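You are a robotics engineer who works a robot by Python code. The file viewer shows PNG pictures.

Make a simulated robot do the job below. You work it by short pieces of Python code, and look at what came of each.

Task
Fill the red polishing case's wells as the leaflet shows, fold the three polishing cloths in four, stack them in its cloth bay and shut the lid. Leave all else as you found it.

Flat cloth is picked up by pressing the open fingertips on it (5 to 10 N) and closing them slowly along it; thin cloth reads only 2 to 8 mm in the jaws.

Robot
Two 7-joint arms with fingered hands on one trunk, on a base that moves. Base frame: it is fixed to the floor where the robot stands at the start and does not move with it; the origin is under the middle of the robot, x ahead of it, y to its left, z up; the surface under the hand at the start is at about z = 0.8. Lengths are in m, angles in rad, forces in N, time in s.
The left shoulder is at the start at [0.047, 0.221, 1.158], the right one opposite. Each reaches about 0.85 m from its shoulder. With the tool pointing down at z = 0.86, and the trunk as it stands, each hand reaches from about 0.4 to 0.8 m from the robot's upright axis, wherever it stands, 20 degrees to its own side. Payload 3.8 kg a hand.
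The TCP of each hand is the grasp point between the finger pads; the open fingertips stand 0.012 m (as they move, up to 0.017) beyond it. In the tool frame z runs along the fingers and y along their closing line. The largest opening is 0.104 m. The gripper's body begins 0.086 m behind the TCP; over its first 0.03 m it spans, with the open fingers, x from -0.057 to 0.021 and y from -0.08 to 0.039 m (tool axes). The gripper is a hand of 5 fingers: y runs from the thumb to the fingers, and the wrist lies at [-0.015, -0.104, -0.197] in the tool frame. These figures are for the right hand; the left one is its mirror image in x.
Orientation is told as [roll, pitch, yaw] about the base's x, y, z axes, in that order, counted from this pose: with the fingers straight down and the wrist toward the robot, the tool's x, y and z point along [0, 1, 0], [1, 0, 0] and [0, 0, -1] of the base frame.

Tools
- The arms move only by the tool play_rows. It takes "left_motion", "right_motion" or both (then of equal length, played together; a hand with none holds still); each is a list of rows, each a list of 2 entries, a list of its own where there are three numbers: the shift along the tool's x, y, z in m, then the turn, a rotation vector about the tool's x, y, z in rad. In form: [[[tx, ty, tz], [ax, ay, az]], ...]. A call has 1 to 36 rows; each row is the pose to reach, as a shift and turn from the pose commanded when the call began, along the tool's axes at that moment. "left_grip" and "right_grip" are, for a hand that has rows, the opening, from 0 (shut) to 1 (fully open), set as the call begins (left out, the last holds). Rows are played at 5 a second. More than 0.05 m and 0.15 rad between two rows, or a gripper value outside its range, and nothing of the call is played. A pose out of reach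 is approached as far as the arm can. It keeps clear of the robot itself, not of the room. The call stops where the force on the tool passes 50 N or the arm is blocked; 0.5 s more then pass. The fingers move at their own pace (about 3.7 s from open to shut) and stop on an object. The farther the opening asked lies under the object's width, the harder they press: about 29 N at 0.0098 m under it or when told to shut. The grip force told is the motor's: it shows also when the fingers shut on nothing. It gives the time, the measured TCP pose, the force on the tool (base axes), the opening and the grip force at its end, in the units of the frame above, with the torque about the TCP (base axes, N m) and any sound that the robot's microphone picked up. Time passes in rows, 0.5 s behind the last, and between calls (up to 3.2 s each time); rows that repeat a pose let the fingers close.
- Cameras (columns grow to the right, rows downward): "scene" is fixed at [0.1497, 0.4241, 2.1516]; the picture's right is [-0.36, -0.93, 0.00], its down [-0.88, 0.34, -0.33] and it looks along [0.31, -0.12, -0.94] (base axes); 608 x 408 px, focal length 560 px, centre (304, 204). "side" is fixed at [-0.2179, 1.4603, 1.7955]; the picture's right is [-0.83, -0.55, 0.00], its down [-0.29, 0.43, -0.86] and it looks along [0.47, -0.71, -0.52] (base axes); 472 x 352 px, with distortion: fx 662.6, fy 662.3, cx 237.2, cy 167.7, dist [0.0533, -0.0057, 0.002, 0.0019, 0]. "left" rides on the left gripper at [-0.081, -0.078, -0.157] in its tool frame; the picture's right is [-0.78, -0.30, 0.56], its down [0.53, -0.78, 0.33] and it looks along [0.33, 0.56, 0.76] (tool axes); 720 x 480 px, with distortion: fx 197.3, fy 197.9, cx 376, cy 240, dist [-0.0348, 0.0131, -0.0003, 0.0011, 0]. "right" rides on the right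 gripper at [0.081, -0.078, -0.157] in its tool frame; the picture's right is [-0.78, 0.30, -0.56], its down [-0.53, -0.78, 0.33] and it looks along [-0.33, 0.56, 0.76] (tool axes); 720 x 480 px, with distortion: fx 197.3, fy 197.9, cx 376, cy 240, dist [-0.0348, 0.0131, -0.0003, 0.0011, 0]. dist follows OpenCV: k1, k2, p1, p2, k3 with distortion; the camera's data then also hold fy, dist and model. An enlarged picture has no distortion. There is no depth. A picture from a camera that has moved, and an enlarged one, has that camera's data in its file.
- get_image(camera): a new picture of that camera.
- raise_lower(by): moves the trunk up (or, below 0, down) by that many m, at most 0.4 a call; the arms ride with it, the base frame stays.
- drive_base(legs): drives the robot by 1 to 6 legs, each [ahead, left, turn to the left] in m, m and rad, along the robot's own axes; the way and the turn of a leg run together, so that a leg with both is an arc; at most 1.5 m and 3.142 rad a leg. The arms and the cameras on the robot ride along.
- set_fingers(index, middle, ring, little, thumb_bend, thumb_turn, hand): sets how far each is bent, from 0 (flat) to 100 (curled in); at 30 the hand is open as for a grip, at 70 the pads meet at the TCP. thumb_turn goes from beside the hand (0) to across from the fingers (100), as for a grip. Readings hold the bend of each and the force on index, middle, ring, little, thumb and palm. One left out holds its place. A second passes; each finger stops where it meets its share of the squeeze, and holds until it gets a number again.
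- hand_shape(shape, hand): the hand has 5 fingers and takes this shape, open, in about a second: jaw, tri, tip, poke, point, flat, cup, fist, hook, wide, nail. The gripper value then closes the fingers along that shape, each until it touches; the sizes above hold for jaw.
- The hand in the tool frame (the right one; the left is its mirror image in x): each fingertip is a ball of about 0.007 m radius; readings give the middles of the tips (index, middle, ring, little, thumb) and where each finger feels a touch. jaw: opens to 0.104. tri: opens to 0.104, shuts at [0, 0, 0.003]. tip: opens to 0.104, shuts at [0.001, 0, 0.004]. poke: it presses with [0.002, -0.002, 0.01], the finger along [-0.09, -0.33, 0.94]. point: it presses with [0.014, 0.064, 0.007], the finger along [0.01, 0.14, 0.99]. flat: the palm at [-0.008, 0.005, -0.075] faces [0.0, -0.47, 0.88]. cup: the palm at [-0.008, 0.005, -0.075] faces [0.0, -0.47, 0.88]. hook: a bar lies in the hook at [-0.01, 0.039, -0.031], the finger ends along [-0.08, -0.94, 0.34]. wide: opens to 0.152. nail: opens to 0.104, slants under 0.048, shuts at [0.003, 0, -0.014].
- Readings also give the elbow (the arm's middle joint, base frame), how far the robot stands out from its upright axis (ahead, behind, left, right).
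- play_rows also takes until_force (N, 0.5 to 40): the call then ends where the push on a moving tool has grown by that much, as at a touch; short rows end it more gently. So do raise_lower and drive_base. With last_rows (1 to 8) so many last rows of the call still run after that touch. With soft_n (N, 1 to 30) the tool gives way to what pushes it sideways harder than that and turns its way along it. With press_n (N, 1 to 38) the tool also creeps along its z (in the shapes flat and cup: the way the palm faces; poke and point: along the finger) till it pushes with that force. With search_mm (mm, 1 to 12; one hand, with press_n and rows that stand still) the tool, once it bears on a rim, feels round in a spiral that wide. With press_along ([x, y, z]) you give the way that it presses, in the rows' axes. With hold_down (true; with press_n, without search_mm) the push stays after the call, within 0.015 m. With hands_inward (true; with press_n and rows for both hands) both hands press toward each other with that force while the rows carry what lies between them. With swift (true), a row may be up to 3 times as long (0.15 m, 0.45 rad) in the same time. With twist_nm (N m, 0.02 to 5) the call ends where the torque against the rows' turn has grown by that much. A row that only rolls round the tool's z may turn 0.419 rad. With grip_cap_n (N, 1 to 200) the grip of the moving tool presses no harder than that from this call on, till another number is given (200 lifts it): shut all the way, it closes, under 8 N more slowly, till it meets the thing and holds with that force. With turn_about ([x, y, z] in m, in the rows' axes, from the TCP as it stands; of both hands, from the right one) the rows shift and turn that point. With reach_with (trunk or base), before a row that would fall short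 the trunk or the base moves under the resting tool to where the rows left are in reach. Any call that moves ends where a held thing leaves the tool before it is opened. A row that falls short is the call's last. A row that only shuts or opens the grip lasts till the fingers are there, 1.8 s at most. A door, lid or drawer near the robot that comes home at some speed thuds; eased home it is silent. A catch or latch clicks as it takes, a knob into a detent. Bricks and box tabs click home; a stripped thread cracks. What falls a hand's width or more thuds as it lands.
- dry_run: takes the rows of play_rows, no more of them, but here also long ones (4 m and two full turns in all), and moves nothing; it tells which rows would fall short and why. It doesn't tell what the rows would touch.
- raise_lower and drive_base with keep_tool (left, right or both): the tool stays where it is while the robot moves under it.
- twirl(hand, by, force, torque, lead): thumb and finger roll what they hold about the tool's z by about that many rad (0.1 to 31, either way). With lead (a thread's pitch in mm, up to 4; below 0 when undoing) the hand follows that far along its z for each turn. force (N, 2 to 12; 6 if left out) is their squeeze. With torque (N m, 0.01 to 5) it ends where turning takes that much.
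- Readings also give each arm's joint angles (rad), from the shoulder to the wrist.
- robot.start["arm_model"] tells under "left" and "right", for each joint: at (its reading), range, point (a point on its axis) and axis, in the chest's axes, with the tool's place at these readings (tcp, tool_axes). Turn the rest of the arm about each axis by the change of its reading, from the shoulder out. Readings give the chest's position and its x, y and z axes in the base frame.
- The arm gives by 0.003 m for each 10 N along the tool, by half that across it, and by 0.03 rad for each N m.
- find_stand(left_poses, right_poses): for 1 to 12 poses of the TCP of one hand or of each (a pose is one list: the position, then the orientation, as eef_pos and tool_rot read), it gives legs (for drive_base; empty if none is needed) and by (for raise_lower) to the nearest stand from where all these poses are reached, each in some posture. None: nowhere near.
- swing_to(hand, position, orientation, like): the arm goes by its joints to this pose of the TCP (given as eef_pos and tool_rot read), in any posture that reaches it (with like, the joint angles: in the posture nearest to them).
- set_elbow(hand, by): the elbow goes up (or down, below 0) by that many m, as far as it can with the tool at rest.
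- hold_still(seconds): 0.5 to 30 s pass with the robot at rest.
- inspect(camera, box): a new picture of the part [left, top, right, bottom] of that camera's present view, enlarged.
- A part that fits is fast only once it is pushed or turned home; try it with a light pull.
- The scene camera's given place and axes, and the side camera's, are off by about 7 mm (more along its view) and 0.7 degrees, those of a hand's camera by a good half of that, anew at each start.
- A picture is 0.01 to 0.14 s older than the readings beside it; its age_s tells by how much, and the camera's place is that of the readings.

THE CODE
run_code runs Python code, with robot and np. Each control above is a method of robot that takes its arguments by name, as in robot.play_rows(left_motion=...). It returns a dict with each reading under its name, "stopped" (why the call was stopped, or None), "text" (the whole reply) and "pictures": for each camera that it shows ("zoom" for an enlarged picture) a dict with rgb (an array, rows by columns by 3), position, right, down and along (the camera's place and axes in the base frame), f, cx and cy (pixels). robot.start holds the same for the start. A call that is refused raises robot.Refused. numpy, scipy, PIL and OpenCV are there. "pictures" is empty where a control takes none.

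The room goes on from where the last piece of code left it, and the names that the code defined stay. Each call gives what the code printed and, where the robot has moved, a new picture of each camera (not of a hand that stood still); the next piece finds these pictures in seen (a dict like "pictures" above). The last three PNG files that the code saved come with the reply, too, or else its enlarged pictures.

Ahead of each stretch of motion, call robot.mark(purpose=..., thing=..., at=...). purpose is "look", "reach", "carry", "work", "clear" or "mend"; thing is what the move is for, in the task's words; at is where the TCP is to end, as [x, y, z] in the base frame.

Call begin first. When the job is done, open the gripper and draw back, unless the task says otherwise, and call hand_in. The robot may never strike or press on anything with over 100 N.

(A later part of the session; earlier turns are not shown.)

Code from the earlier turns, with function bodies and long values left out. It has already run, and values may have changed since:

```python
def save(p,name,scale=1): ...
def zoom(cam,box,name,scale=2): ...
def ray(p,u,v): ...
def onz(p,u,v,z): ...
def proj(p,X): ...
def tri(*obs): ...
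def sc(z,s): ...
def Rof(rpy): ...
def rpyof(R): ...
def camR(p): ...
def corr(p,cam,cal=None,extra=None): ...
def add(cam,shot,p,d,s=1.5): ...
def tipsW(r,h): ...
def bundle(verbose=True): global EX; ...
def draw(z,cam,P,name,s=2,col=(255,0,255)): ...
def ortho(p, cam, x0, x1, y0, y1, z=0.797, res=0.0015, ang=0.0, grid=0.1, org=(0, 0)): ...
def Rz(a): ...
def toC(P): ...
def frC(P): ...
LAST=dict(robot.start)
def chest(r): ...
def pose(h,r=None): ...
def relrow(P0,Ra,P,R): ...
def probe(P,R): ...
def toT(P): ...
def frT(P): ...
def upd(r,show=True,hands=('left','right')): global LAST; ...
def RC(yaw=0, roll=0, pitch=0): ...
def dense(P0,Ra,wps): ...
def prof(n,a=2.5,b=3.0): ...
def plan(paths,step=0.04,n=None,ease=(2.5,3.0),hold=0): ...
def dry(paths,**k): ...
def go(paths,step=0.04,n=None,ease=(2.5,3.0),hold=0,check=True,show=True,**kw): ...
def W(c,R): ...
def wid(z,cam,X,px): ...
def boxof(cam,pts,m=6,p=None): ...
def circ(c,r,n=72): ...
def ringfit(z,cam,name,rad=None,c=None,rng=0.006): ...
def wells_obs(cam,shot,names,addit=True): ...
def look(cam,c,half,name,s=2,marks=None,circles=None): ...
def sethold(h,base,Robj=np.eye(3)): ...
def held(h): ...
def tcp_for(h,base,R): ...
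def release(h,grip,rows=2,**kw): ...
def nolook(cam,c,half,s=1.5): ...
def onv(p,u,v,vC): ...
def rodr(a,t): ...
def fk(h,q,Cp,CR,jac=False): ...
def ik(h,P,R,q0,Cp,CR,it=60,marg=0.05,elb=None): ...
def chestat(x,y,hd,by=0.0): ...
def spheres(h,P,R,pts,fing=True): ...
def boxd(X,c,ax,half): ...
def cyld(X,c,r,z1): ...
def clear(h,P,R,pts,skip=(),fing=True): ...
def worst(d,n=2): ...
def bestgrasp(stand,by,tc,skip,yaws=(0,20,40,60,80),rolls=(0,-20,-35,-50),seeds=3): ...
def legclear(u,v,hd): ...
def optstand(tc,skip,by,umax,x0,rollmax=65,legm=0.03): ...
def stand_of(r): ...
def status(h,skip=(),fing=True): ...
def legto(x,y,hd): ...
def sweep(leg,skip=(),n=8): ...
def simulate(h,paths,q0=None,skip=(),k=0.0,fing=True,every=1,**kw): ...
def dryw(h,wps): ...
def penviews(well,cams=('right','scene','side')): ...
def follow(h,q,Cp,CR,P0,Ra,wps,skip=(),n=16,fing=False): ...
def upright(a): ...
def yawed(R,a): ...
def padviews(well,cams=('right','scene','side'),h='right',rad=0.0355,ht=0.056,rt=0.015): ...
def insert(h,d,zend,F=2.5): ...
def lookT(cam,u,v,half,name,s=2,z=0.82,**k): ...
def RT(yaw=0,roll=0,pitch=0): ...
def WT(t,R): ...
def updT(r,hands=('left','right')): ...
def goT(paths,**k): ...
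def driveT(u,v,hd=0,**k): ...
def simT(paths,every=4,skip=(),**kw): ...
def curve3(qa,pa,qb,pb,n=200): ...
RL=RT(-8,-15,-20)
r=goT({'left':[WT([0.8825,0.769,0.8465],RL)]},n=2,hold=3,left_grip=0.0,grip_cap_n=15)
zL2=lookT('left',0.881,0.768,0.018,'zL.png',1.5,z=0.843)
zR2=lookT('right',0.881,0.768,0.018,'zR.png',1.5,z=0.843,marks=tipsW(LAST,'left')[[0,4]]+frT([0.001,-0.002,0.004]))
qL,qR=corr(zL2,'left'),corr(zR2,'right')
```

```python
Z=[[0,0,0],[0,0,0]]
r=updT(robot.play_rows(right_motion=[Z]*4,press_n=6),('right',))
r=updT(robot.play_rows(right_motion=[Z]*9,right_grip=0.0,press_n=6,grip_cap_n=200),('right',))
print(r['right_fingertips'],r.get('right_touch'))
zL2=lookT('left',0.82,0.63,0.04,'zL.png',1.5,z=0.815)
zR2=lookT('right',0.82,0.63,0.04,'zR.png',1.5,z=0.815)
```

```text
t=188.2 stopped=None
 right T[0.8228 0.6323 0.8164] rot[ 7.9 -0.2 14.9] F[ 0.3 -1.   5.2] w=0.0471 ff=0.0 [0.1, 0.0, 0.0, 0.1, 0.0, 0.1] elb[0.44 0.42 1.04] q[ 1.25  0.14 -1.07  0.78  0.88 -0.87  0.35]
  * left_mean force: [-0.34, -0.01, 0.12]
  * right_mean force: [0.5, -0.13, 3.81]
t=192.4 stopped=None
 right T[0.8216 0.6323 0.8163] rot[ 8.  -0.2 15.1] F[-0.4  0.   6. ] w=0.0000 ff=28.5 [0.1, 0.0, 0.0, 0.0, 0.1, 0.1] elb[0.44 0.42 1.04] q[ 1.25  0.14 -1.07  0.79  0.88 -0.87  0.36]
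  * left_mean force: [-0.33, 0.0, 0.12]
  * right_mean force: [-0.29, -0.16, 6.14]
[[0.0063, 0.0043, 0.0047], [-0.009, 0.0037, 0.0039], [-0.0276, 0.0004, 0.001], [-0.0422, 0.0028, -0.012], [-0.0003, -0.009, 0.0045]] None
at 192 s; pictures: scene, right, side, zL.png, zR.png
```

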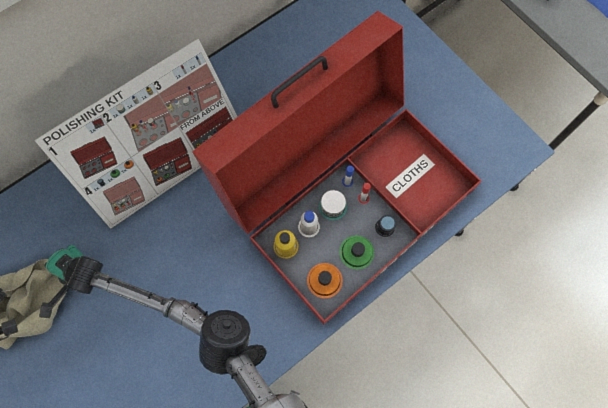

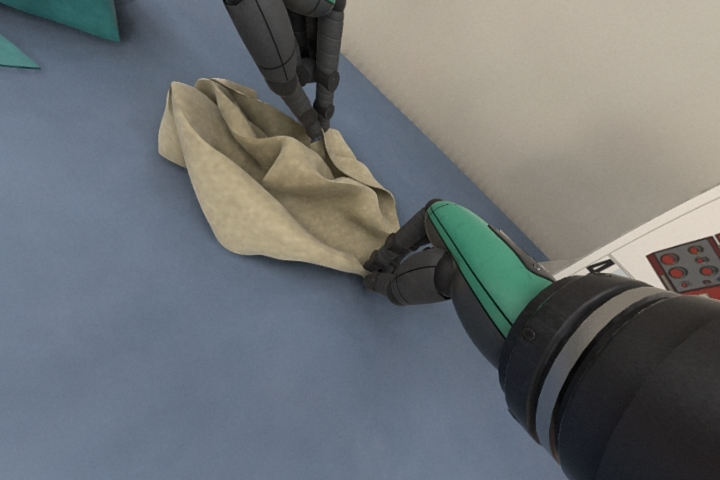

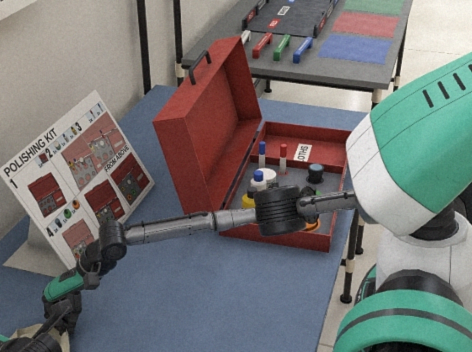

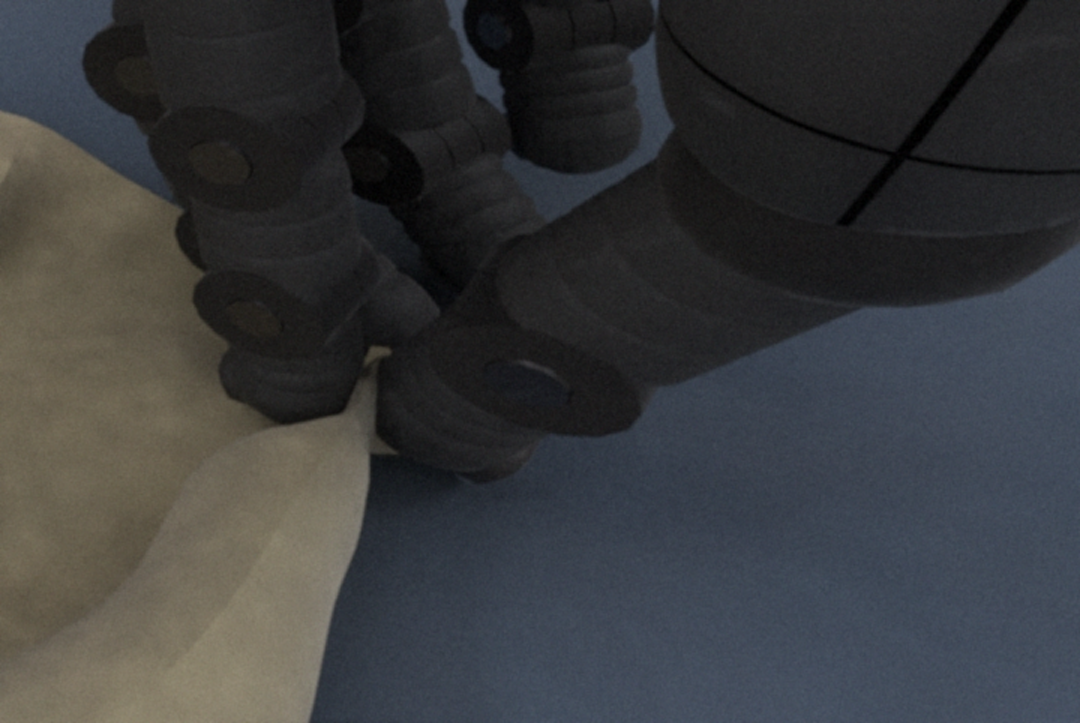

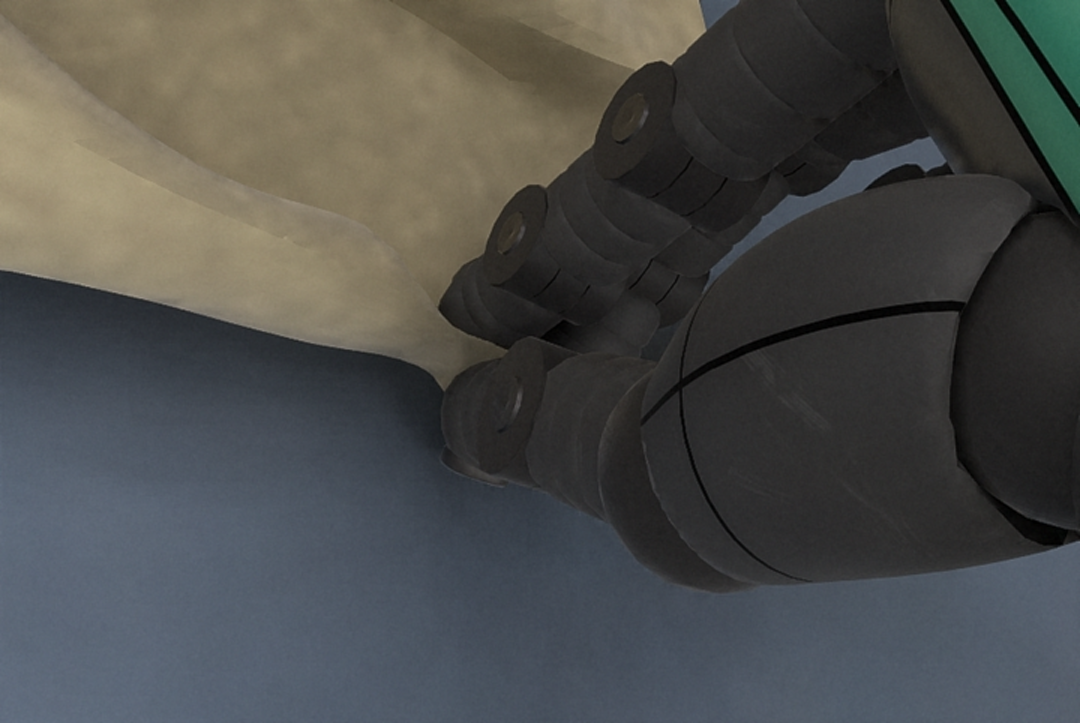

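```python
zL3=lookT('left',0.88,0.75,0.04,'zL.png',1.5,z=0.835)
zR3=lookT('right',0.88,0.75,0.04,'zR.png',1.5,z=0.835)
zS=lookT('scene',0.881,0.74,0.06,'zS.png',1.5,z=0.843)
```

```text
at 192 s; pictures: zL.png, zR.png, zS.png
```

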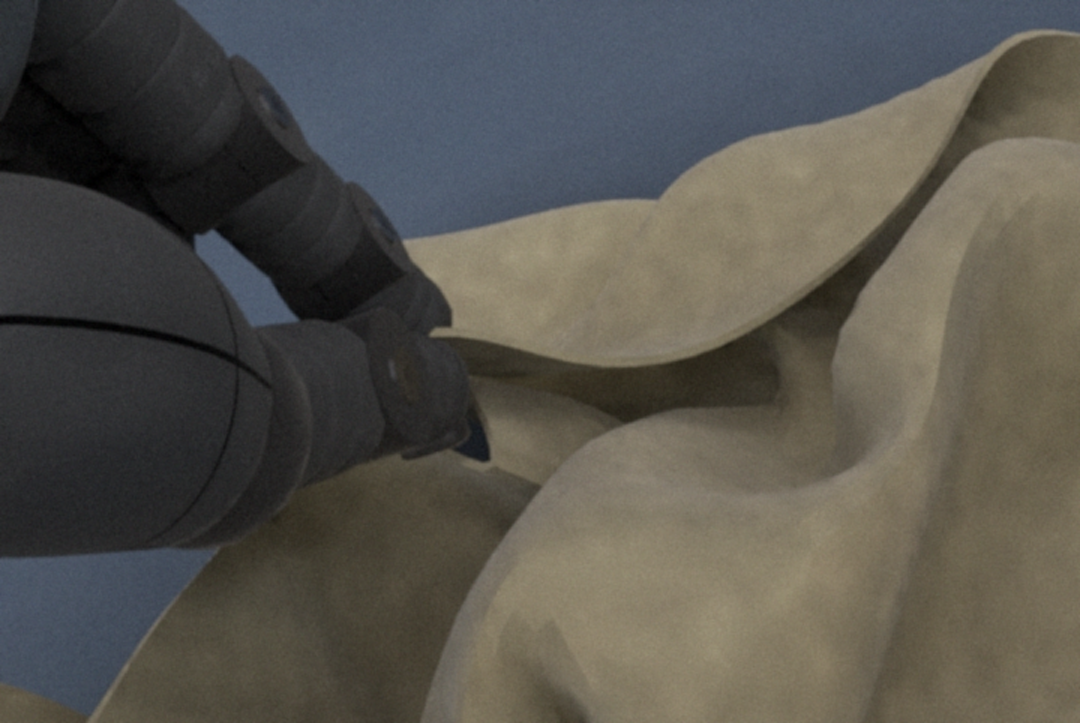

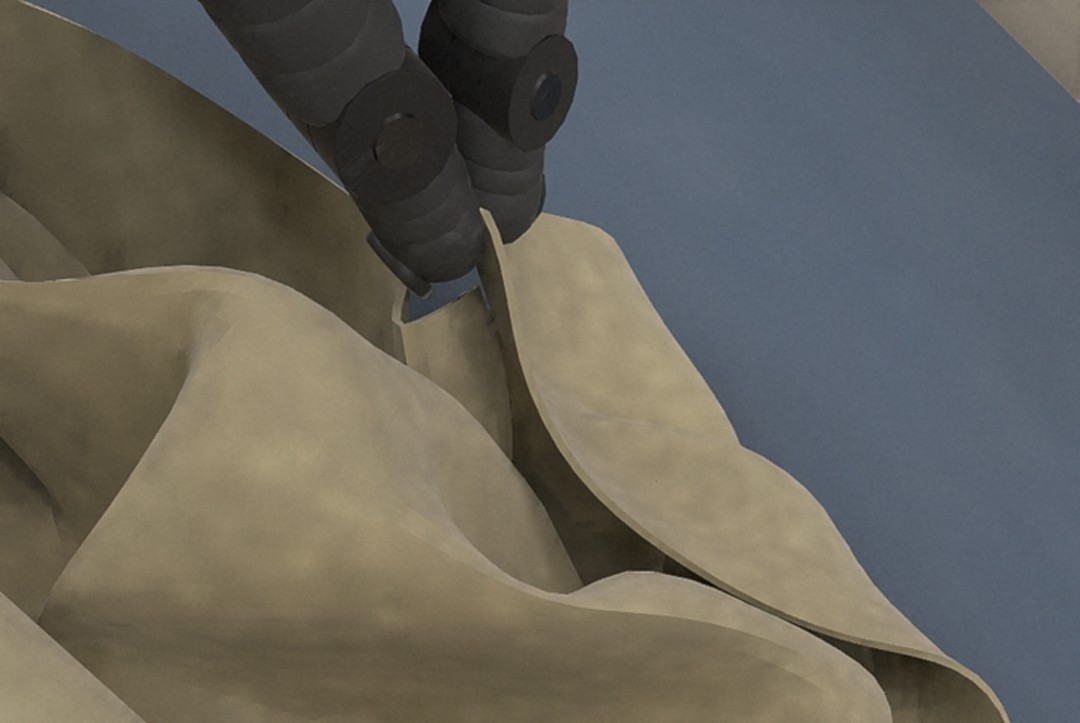

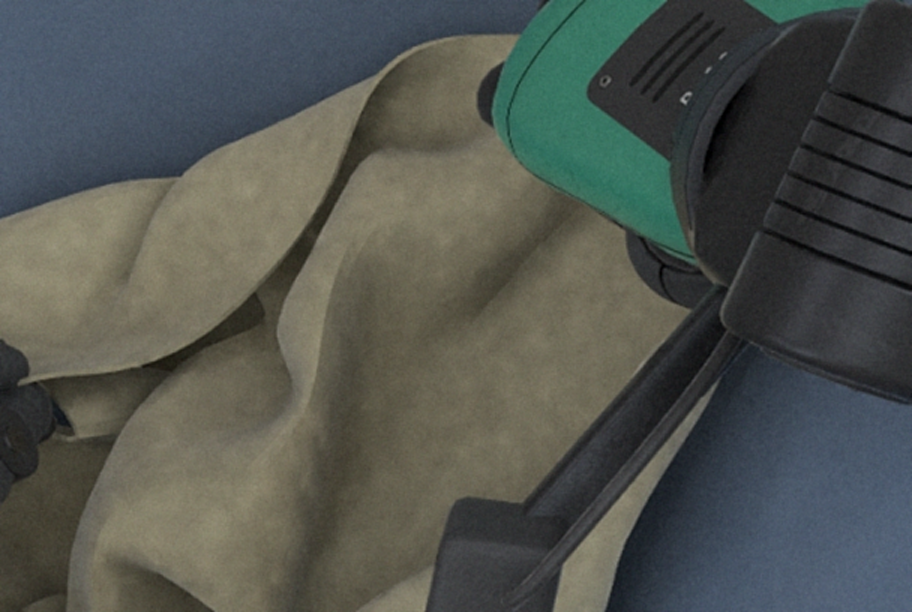

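```python
RL=RT(-8,-19,-20)
robot.mark(purpose='mend',thing='beige polishing cloth, corner pinched deeper',at=list(frT([0.894,0.750,0.847])))
paths={'left':[WT([0.885,0.768,0.847],RT(-8,-15.5,-20)),WT([0.894,0.750,0.847],RL)]}
simT(paths,n=6)
r=goT(paths,n=6,left_grip=0.19)
zL3=lookT('left',0.885,0.75,0.04,'zL.png',1.5,z=0.84)
zR3=lookT('right',0.885,0.75,0.04,'zR.png',1.5,z=0.84)
```

```text
sim rows 6 err 0.000 room (0.063, 'right', 0, 'table', 'hand') hands (0.011, 4, 'cam', 'cam') {'left': array([ 1.06,  0.14, -0.52,  0.77,  0.66, -0.57,  0.2 ])}
t=193.9 stopped=None
 left T[0.8945 0.7504 0.8472] rot[-19.5 -18.9  -1.6] F[-0.3  0.1  0.2] w=0.0211 ff=0.1 [0.1, 0.0, 0.0, 0.0, 0.0, 0.1] elb[0.42 0.9  1.  ] q[ 1.06  0.14 -0.52  0.76  0.65 -0.58  0.2 ]
at 194 s; pictures: scene, left, side, zL.png, zR.png
```

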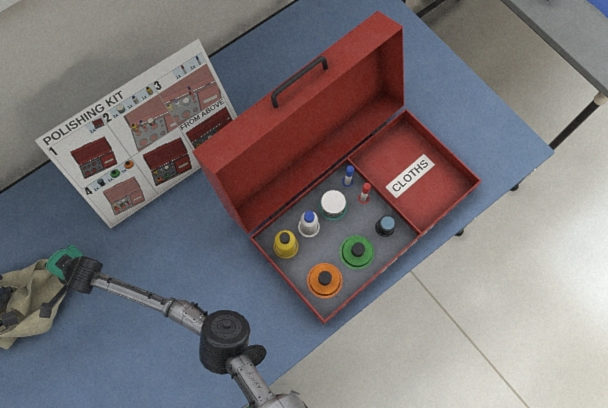

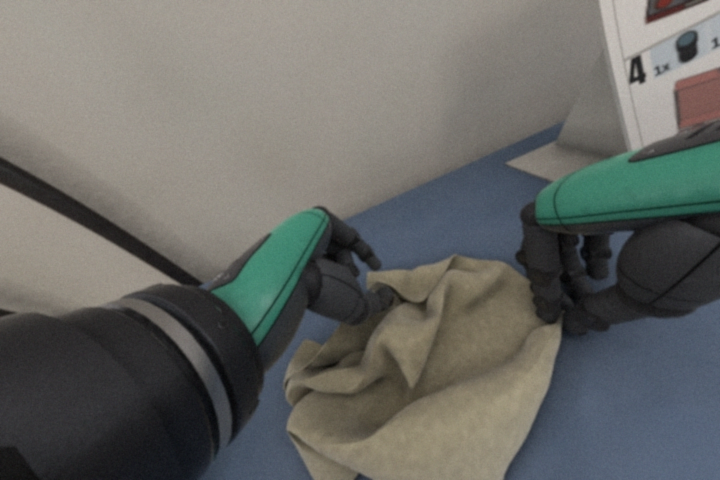

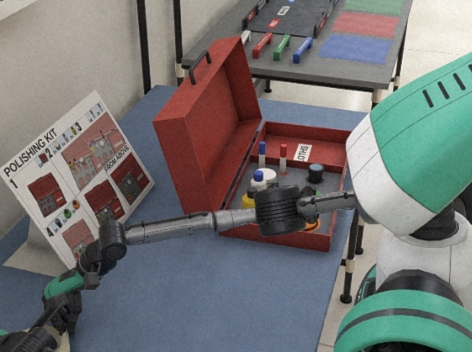

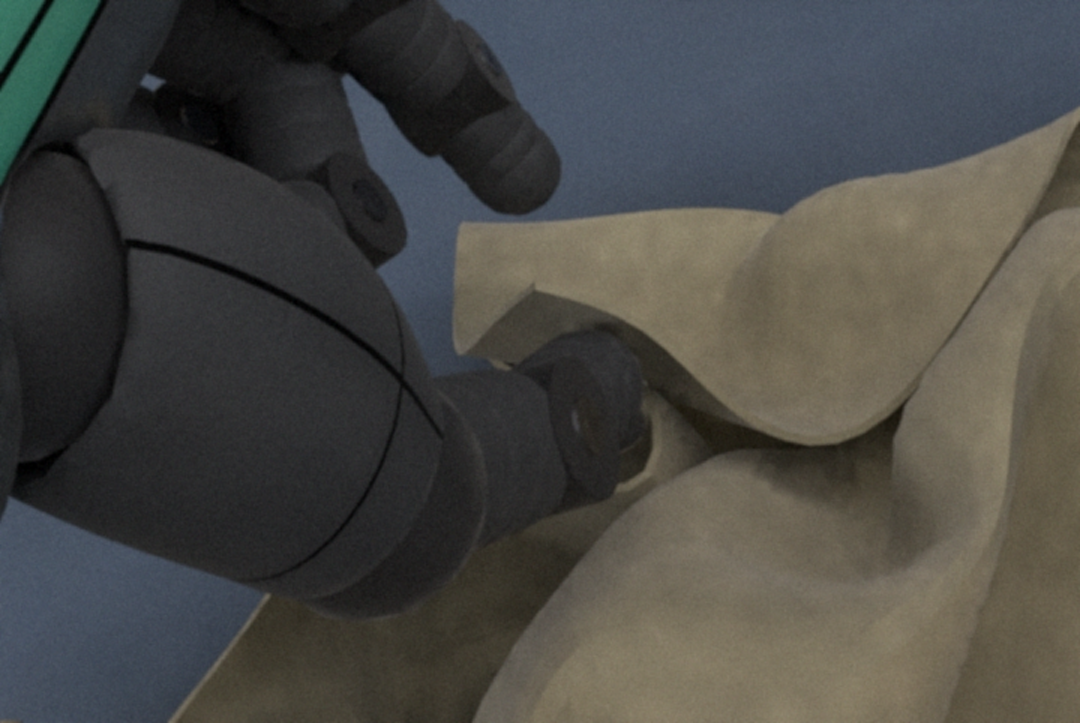

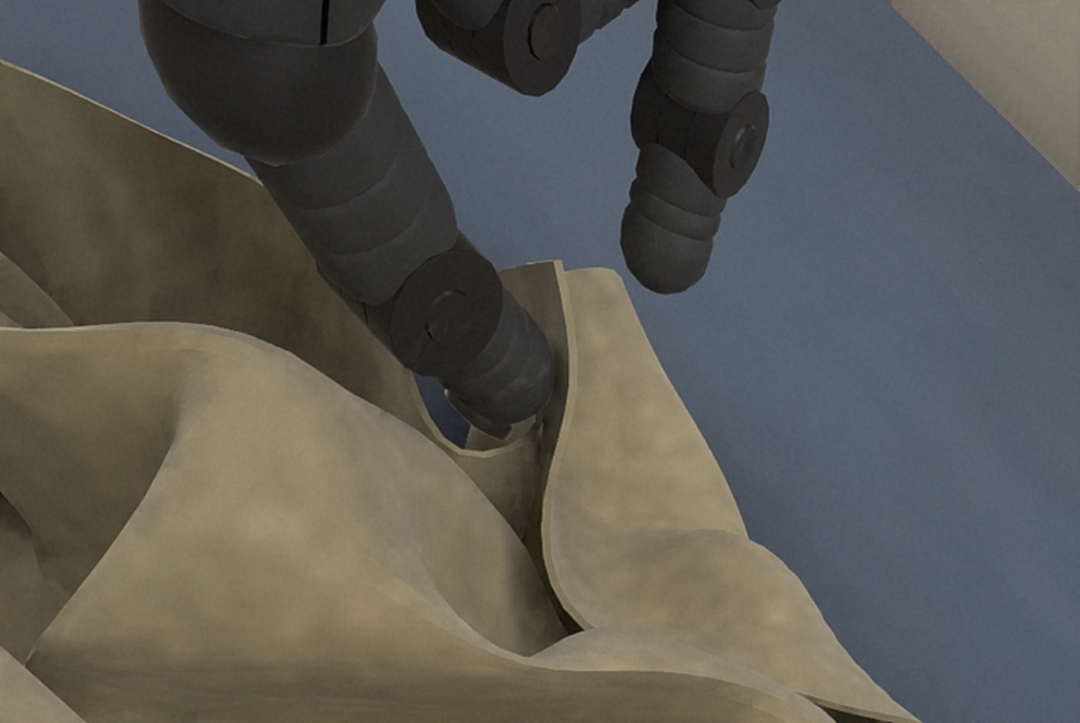

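```python
qL,qR=corr(zL3,'left'),corr(zR3,'right')
for nm,a,b in [('D',(534,288),(560,262)),('thumb',(596,400),(508,374)),('index',(516,170),(667,250)),('foot',(460,224),(613,270))]:
    X,e=tri((qL,*a),(qR,*b)); print(nm,np.round(toT(X),4),np.round(e,4))
print(toT(tipsW(LAST,'left'))[[0,4]])
print(curve3(qL,[(534,288),(580,300),(620,320),(680,362),(740,412),(820,441)],qR,[(560,262),(572,330),(570,400),(552,470),(545,540),(560,600),(582,628)]))
```

```text
D [0.8799 0.7483 0.8627] [0.0002 0.0002]
thumb [0.8728 0.7469 0.8486] [0.0002 0.0002]
index [0.9047 0.7468 0.8578] [0.0004 0.0004]
foot [0.9183 0.7598 0.8391] [0.0006 0.0006]
[[0.9114 0.7485 0.8492]
 [0.8781 0.7501 0.838 ]]
[[0.8799 0.7483 0.8627 0.0002]
 [0.8712 0.7429 0.8678 0.    ]
 [0.8737 0.7402 0.859  0.    ]
 [0.8703 0.7358 0.8521 0.    ]
 [0.8646 0.7316 0.8466 0.    ]
 [0.8529 0.7248 0.8532 0.    ]]
at 194 s; pictures: none, as the robot has not moved
```

```python
r=goT({'left':[WT([0.898,0.750,0.842],RL)]},n=2,hold=6,left_grip=0.0,grip_cap_n=7)
zL3=lookT('left',0.895,0.75,0.03,'zL.png',1.5,z=0.84)
zR3=lookT('right',0.895,0.75,0.03,'zR.png',1.5,z=0.84)
print(r['left_fingertips'])
```

```text
t=196.0 stopped=None
 left T[0.8975 0.7499 0.842 ] rot[-20.4 -18.8  -1.3] F[-0.6 -0.1  0.4] w=0.0000 ff=7.5 [0.1, 0.0, 0.0, 0.0, 0.0, 0.0] elb[0.42 0.9  1.01] q[ 1.08  0.12 -0.52  0.7   0.7  -0.55  0.15]
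  * left_mean force: [-0.3, -0.26, 0.29]
  * right_mean force: [-0.46, -0.11, 6.05]
[[-0.0018, 0.0045, 0.0036], [0.009, -0.0041, -0.052], [0.0249, -0.0068, -0.0595], [0.036, -0.0079, -0.0664], [0.0011, -0.0082, 0.0046]]
at 197 s; pictures: scene, left, side, zL.png, zR.png
```

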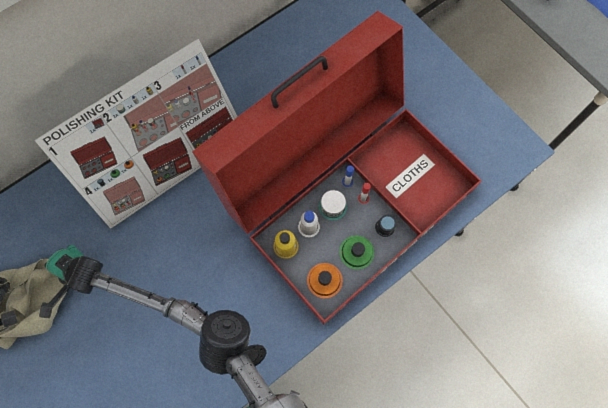

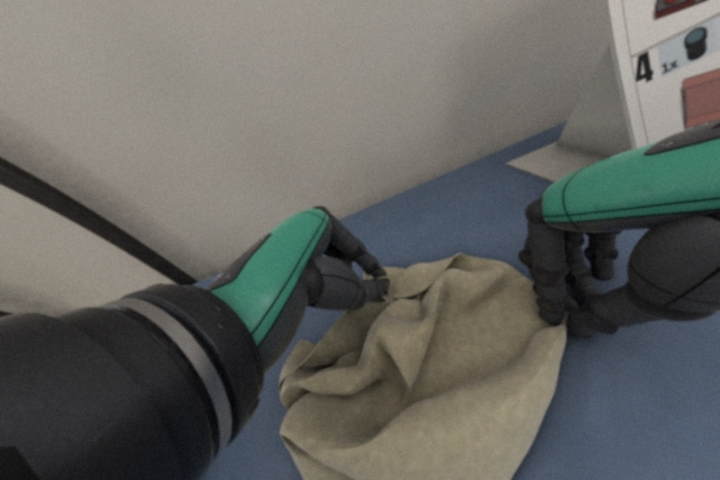

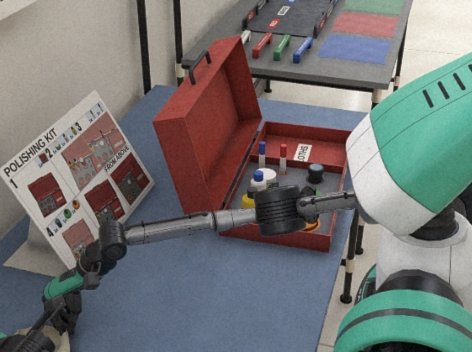

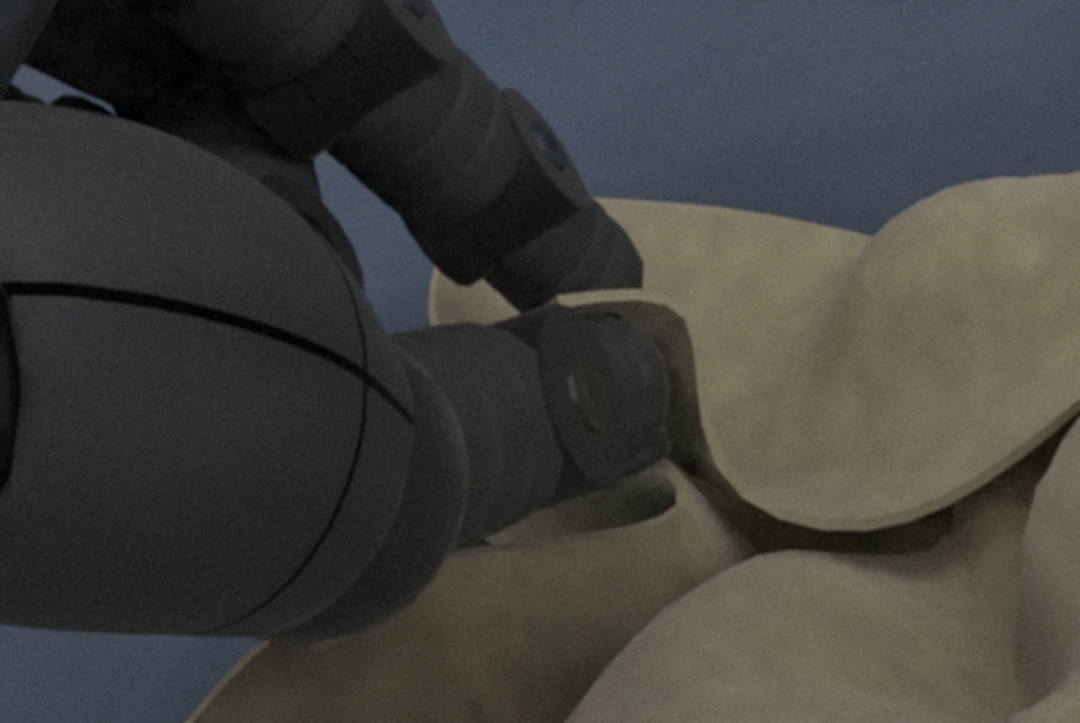

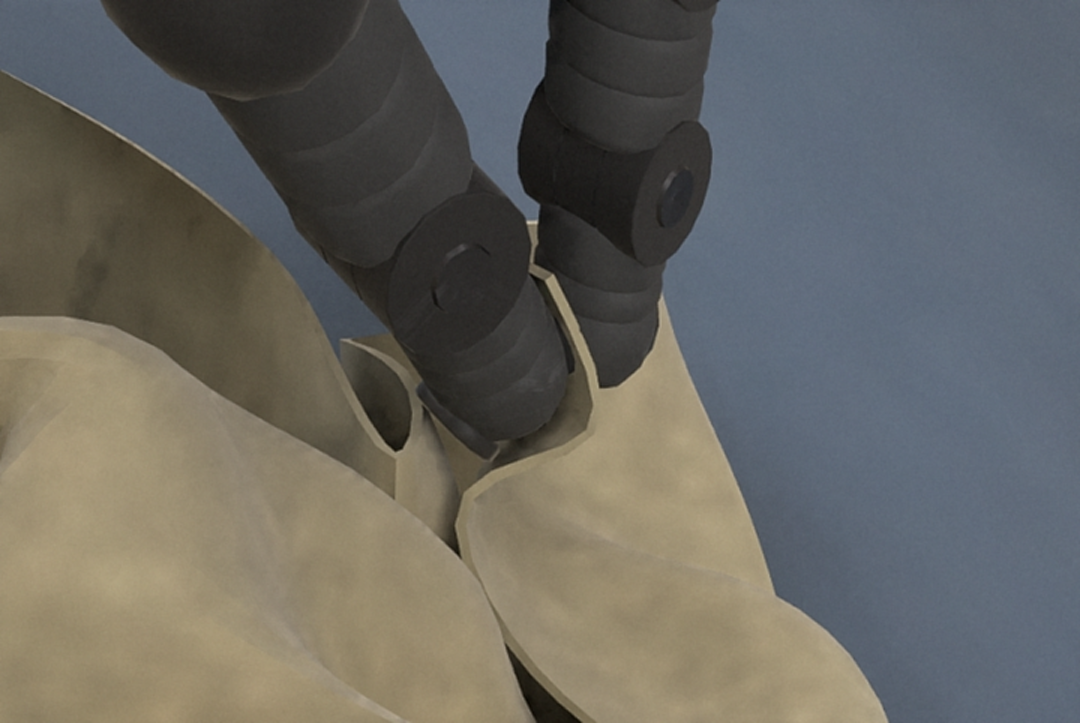

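```python
RL=RT(-3,-22,-15); RR=RT(8,15,-8)
robot.mark(purpose='work',thing='beige polishing cloth, lift by two corners and spread',at=list(frT([0.84,0.755,0.95])))
paths={'left':[WT([0.89,0.752,0.87],RT(-8,-19,-20)),WT([0.85,0.755,0.95],RL)],'right':[WT([0.823,0.63,0.84],RT(15,8,0)),WT([0.835,0.575,0.95],RR)]}
simT(paths,step=0.02)
r=goT(paths,step=0.02)
print(r['left_fingertips'],r['right_fingertips'])
```

```text
sim rows 11 err 0.000 room (0.067, 'right', 0, 'table', 'hand') hands (0.013, 0, 'cam', 'cam') {'left': array([ 1.01,  0.26, -0.47,  1.24,  0.53, -1.  ,  0.51]), 'right': array([ 1.29,  0.41, -0.95,  1.17,  0.87, -1.  ,  0.58])}
t=199.7 stopped=None
 left T[0.8505 0.7551 0.9491] rot[-22.6 -13.7   2.6] F[-0.2 -0.  -0.1] w=0.0000 ff=7.9 [0.0, 0.1, 0.0, 0.0, 0.1, 0.0] elb[0.41 0.94 1.  ] q[ 1.02  0.27 -0.49  1.24  0.55 -1.    0.52]
 right T[0.8355 0.5753 0.9463] rot[15.1 -7.4  6.1] F[-0.   0.3  0. ] w=0.0000 ff=29.5 [0.0, 0.0, 0.1, 0.0, 0.1, 0.1] elb[0.43 0.34 1.06] q[ 1.29  0.41 -0.96  1.17  0.88 -1.    0.58]
[[-0.0021, 0.0041, 0.0034], [0.0091, -0.0018, -0.0577], [0.0247, -0.0039, -0.0652], [0.0372, -0.0068, -0.0709], [0.0016, -0.0069, 0.0043]] [[0.0054, 0.0041, 0.004], [-0.0097, 0.0031, 0.0038], [-0.0276, 0.0004, 0.001], [-0.0422, 0.0028, -0.012], [0.0003, -0.0082, 0.0032]]
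at 200 s; pictures: scene, right, left, side
```

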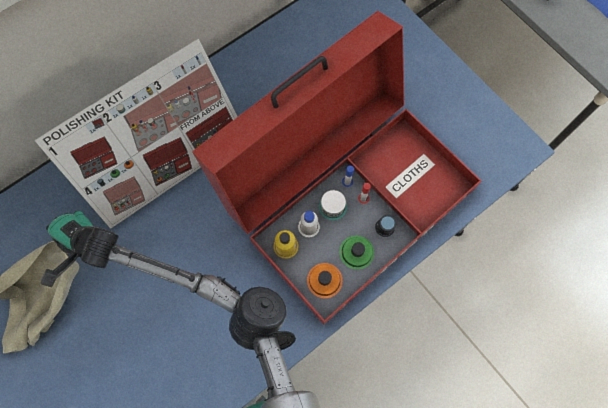

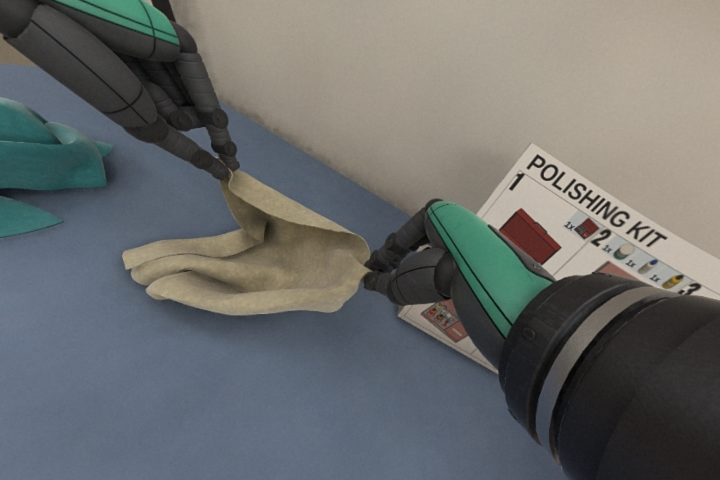

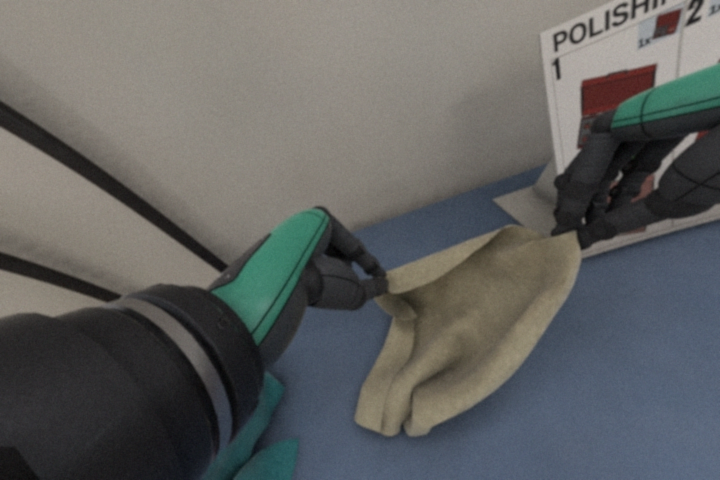

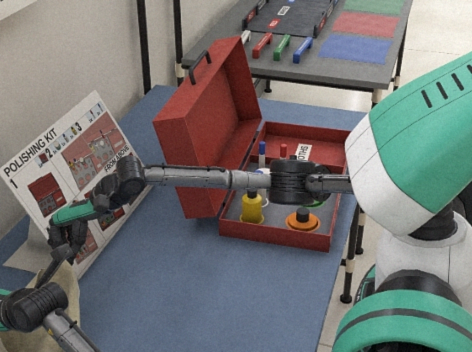

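```python
zL3=zoom('left',[330,200,610,450],'zL.png',2)
zR3=zoom('right',[110,140,400,330],'zR.png',2)
zR4=lookT('right',0.85,0.755,0.025,'zR4.png',1,z=0.945)
```

```text
at 200 s; pictures: zL.png, zR.png, zR4.png
```

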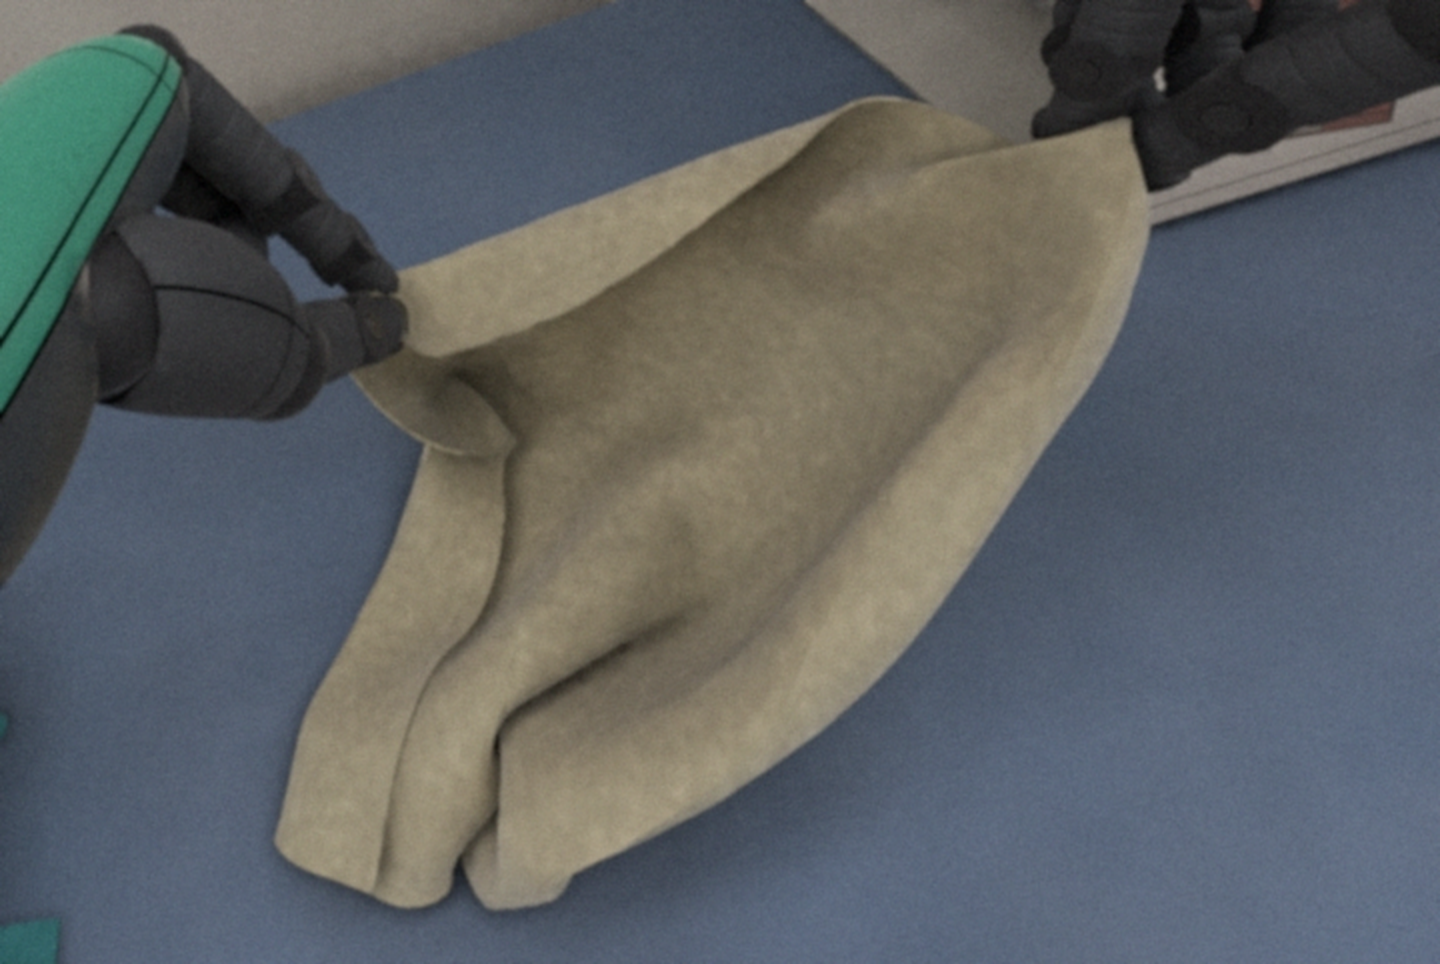

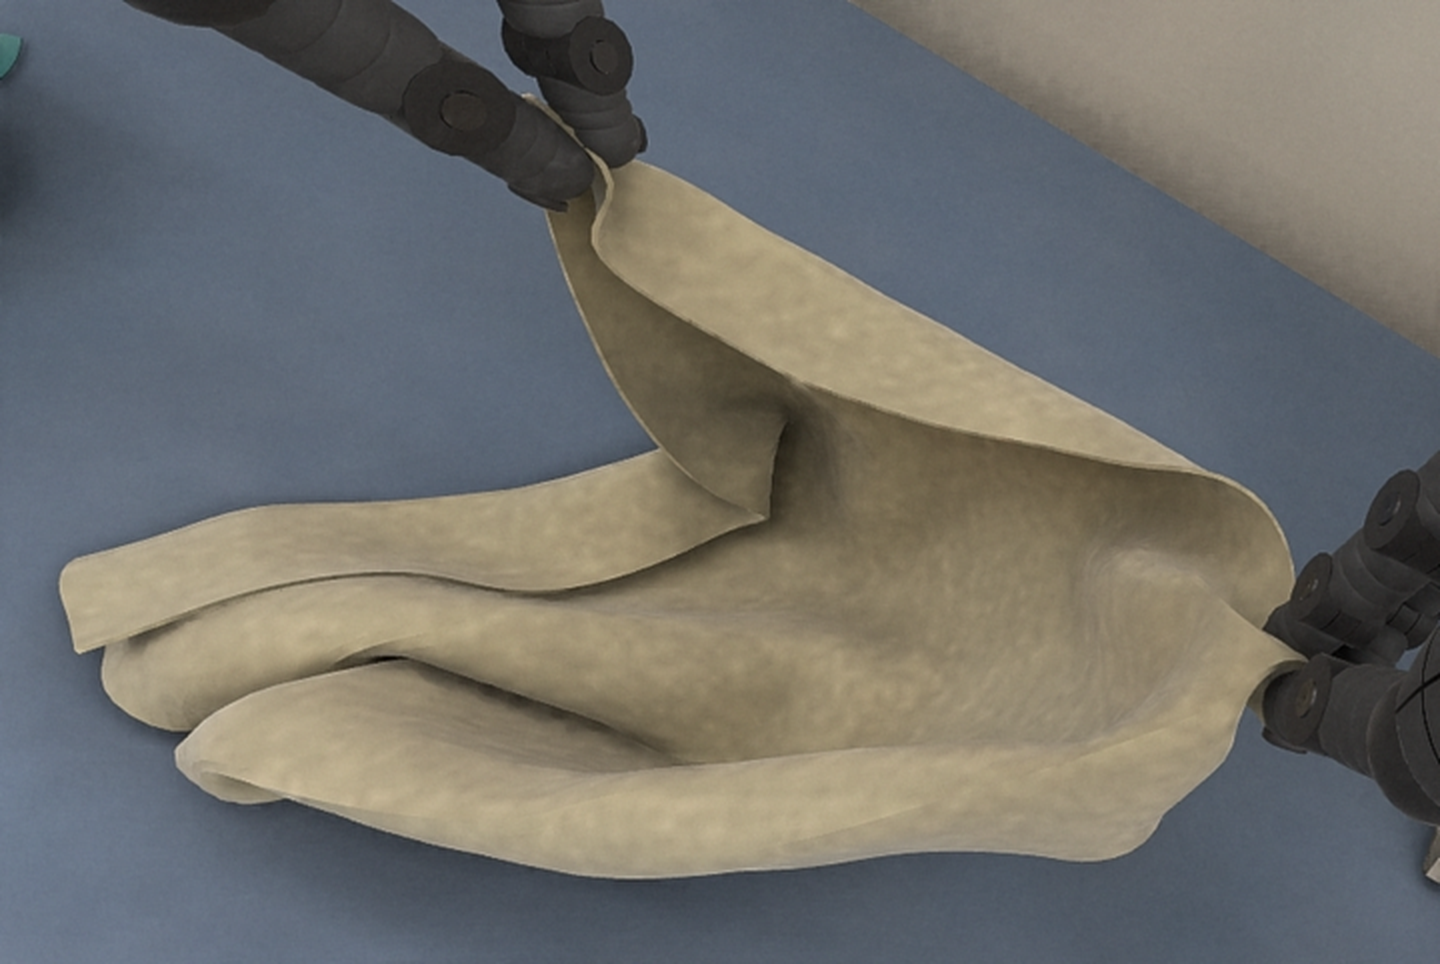

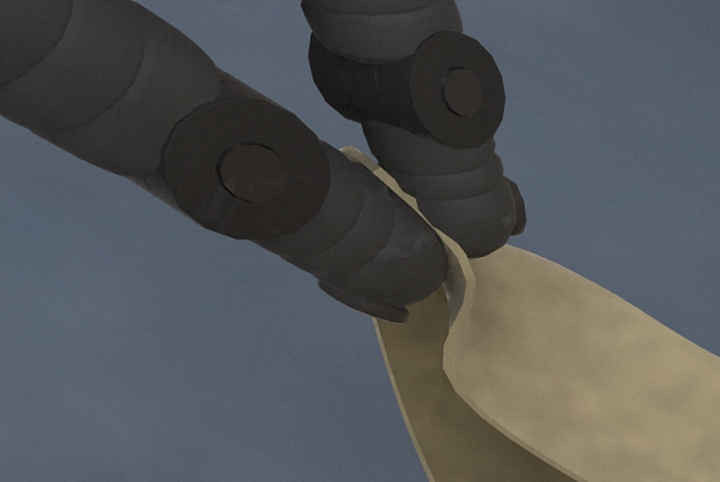

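```python
print({h:[j['range'] for j in robot.start['arm_model'][h]['joints']] if 'joints' in robot.start['arm_model'][h] else robot.start['arm_model'][h].keys() for h in ('left','right')})
for pit in (-30,-40,-50):
    RL=RT(-3,-25,pit); RR=RT(5,20,pit)
    paths={'left':[WT([0.81,0.755,1.13],RL)],'right':[WT([0.81,0.525,1.13],RR)]}
    simT(paths,step=0.025); print(dry(paths,step=0.025))
```

```text
{'left': dict_keys(['at', 'range', 'point', 'axis', 'slides', 'tcp', 'tool_axes']), 'right': dict_keys(['at', 'range', 'point', 'axis', 'slides', 'tcp', 'tool_axes'])}
sim rows 11 err 0.000 room (0.132, 'left', 1, 'table', 'elbow') hands (0.075, 0, 'cam', 'cam') {'left': array([ 1.07,  0.31, -0.41,  1.66,  0.39, -1.21,  0.76]), 'right': array([ 1.31,  0.66, -0.8 ,  1.66,  0.66, -1.04,  0.93])}
every row is in reach (11 rows)
sim rows 11 err 0.000 room (0.121, 'left', 6, 'table', 'elbow') hands (0.075, 0, 'cam', 'cam') {'left': array([ 0.96,  0.3 , -0.42,  1.75,  0.18, -1.08,  0.85]), 'right': array([ 1.2 ,  0.69, -0.78,  1.76,  0.4 , -0.96,  1.1 ])}
every row is in reach (11 rows)
sim rows 13 err 0.000 room (0.097, 'left', 11, 'table', 'elbow') hands (0.074, 0, 'cam', 'cam') {'left': array([ 0.85,  0.26, -0.41,  1.81, -0.07, -0.95,  0.94]), 'right': array([ 1.08,  0.67, -0.75,  1.82,  0.09, -0.89,  1.25])}
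every row is in reach (13 rows)
at 200 s; pictures: scene, side
```

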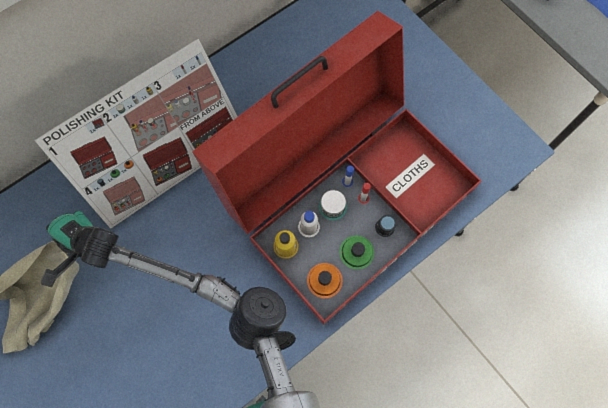

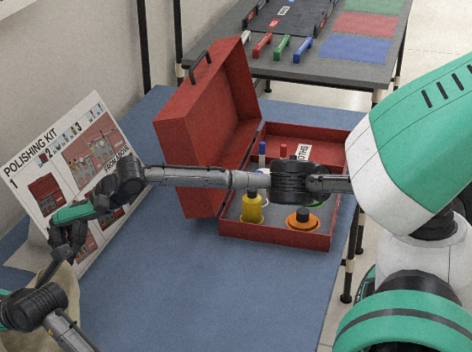

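```python
print(robot.start['arm_model']['left']['range'],robot.start['arm_model']['right']['range'])
RL=RT(-3,-25,-30); RR=RT(5,20,-30)
robot.mark(purpose='work',thing='beige polishing cloth, hang it free',at=list(frT([0.81,0.755,1.13])))
paths={'left':[WT([0.81,0.755,1.13],RL)],'right':[WT([0.81,0.527,1.13],RR)]}
r=goT(paths,step=0.025)
print(r['left_fingertips'],r['right_fingertips'])
```

```text
[[-1.15192, 2.96706], [-0.40143, 2.56563], [-2.56563, 2.56563], [0.03491, 2.51327], [-2.86234, 2.86234], [-2.00713, 2.00713], [-3.00197, 3.00197]] [[-1.15192, 2.96706], [-0.40143, 2.56563], [-2.56563, 2.56563], [0.03491, 2.51327], [-2.86234, 2.86234], [-2.00713, 2.00713], [-3.00197, 3.00197]]
t=202.5 stopped=None
 left T[0.8103 0.7543 1.1296] rot[-28.4 -27.1  11.2] F[-0.3 -0.6  0.2] w=0.0000 ff=6.5 [0.1, 0.0, 0.1, 0.1, 0.1, 0.0] elb[0.41 0.95 1.01] q[ 1.07  0.31 -0.42  1.66  0.38 -1.21  0.76]
 right T[0.8097 0.5271 1.1301] rot[ 23.1 -28.1  -6.4] F[-0.1  0.9  0. ] w=0.0000 ff=29.2 [0.0, 0.1, 0.1, 0.0, 0.0, 0.0] elb[0.4  0.27 1.08] q[ 1.29  0.66 -0.78  1.66  0.65 -1.05  0.94]
[[-0.0021, 0.0041, 0.0034], [0.0091, -0.0018, -0.0577], [0.0247, -0.0039, -0.0652], [0.0372, -0.0068, -0.0709], [0.0016, -0.0069, 0.0043]] [[0.0054, 0.0041, 0.004], [-0.0097, 0.0031, 0.0038], [-0.0276, 0.0004, 0.001], [-0.0422, 0.0028, -0.012], [0.0003, -0.0082, 0.0032]]
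at 203 s; pictures: scene, right, left, side
```

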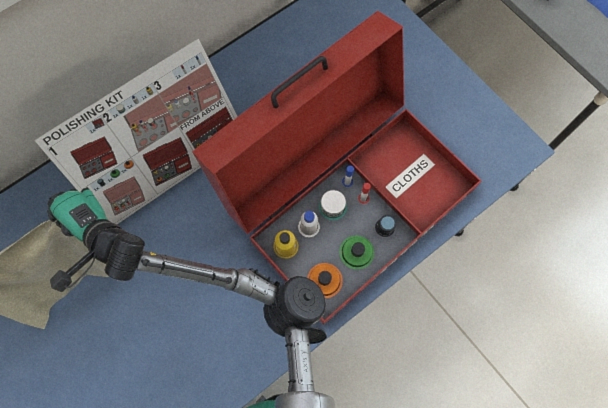

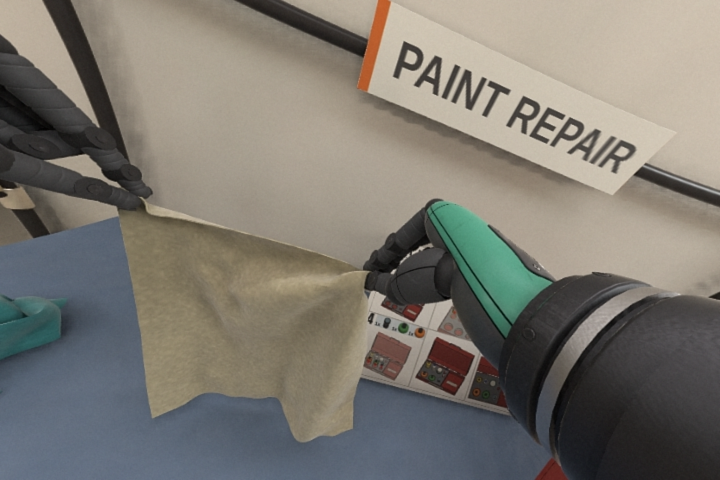

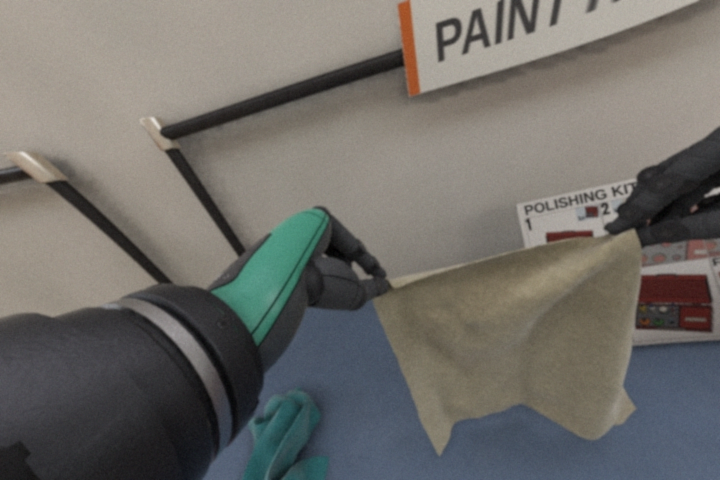

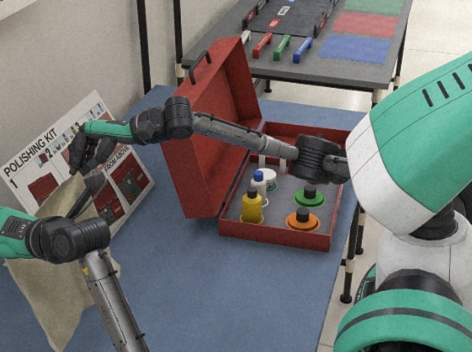

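```python
zL3=sc(zoom('left',[350,200,660,470],'zL.png',2),2)
zR3=sc(zoom('right',[90,170,400,460],'zR.png',2),2)
zS=sc(zoom('scene',[0,180,150,340],'zS.png',2),2)
```

```text
at 206 s; pictures: zL.png, zR.png, zS.png
```

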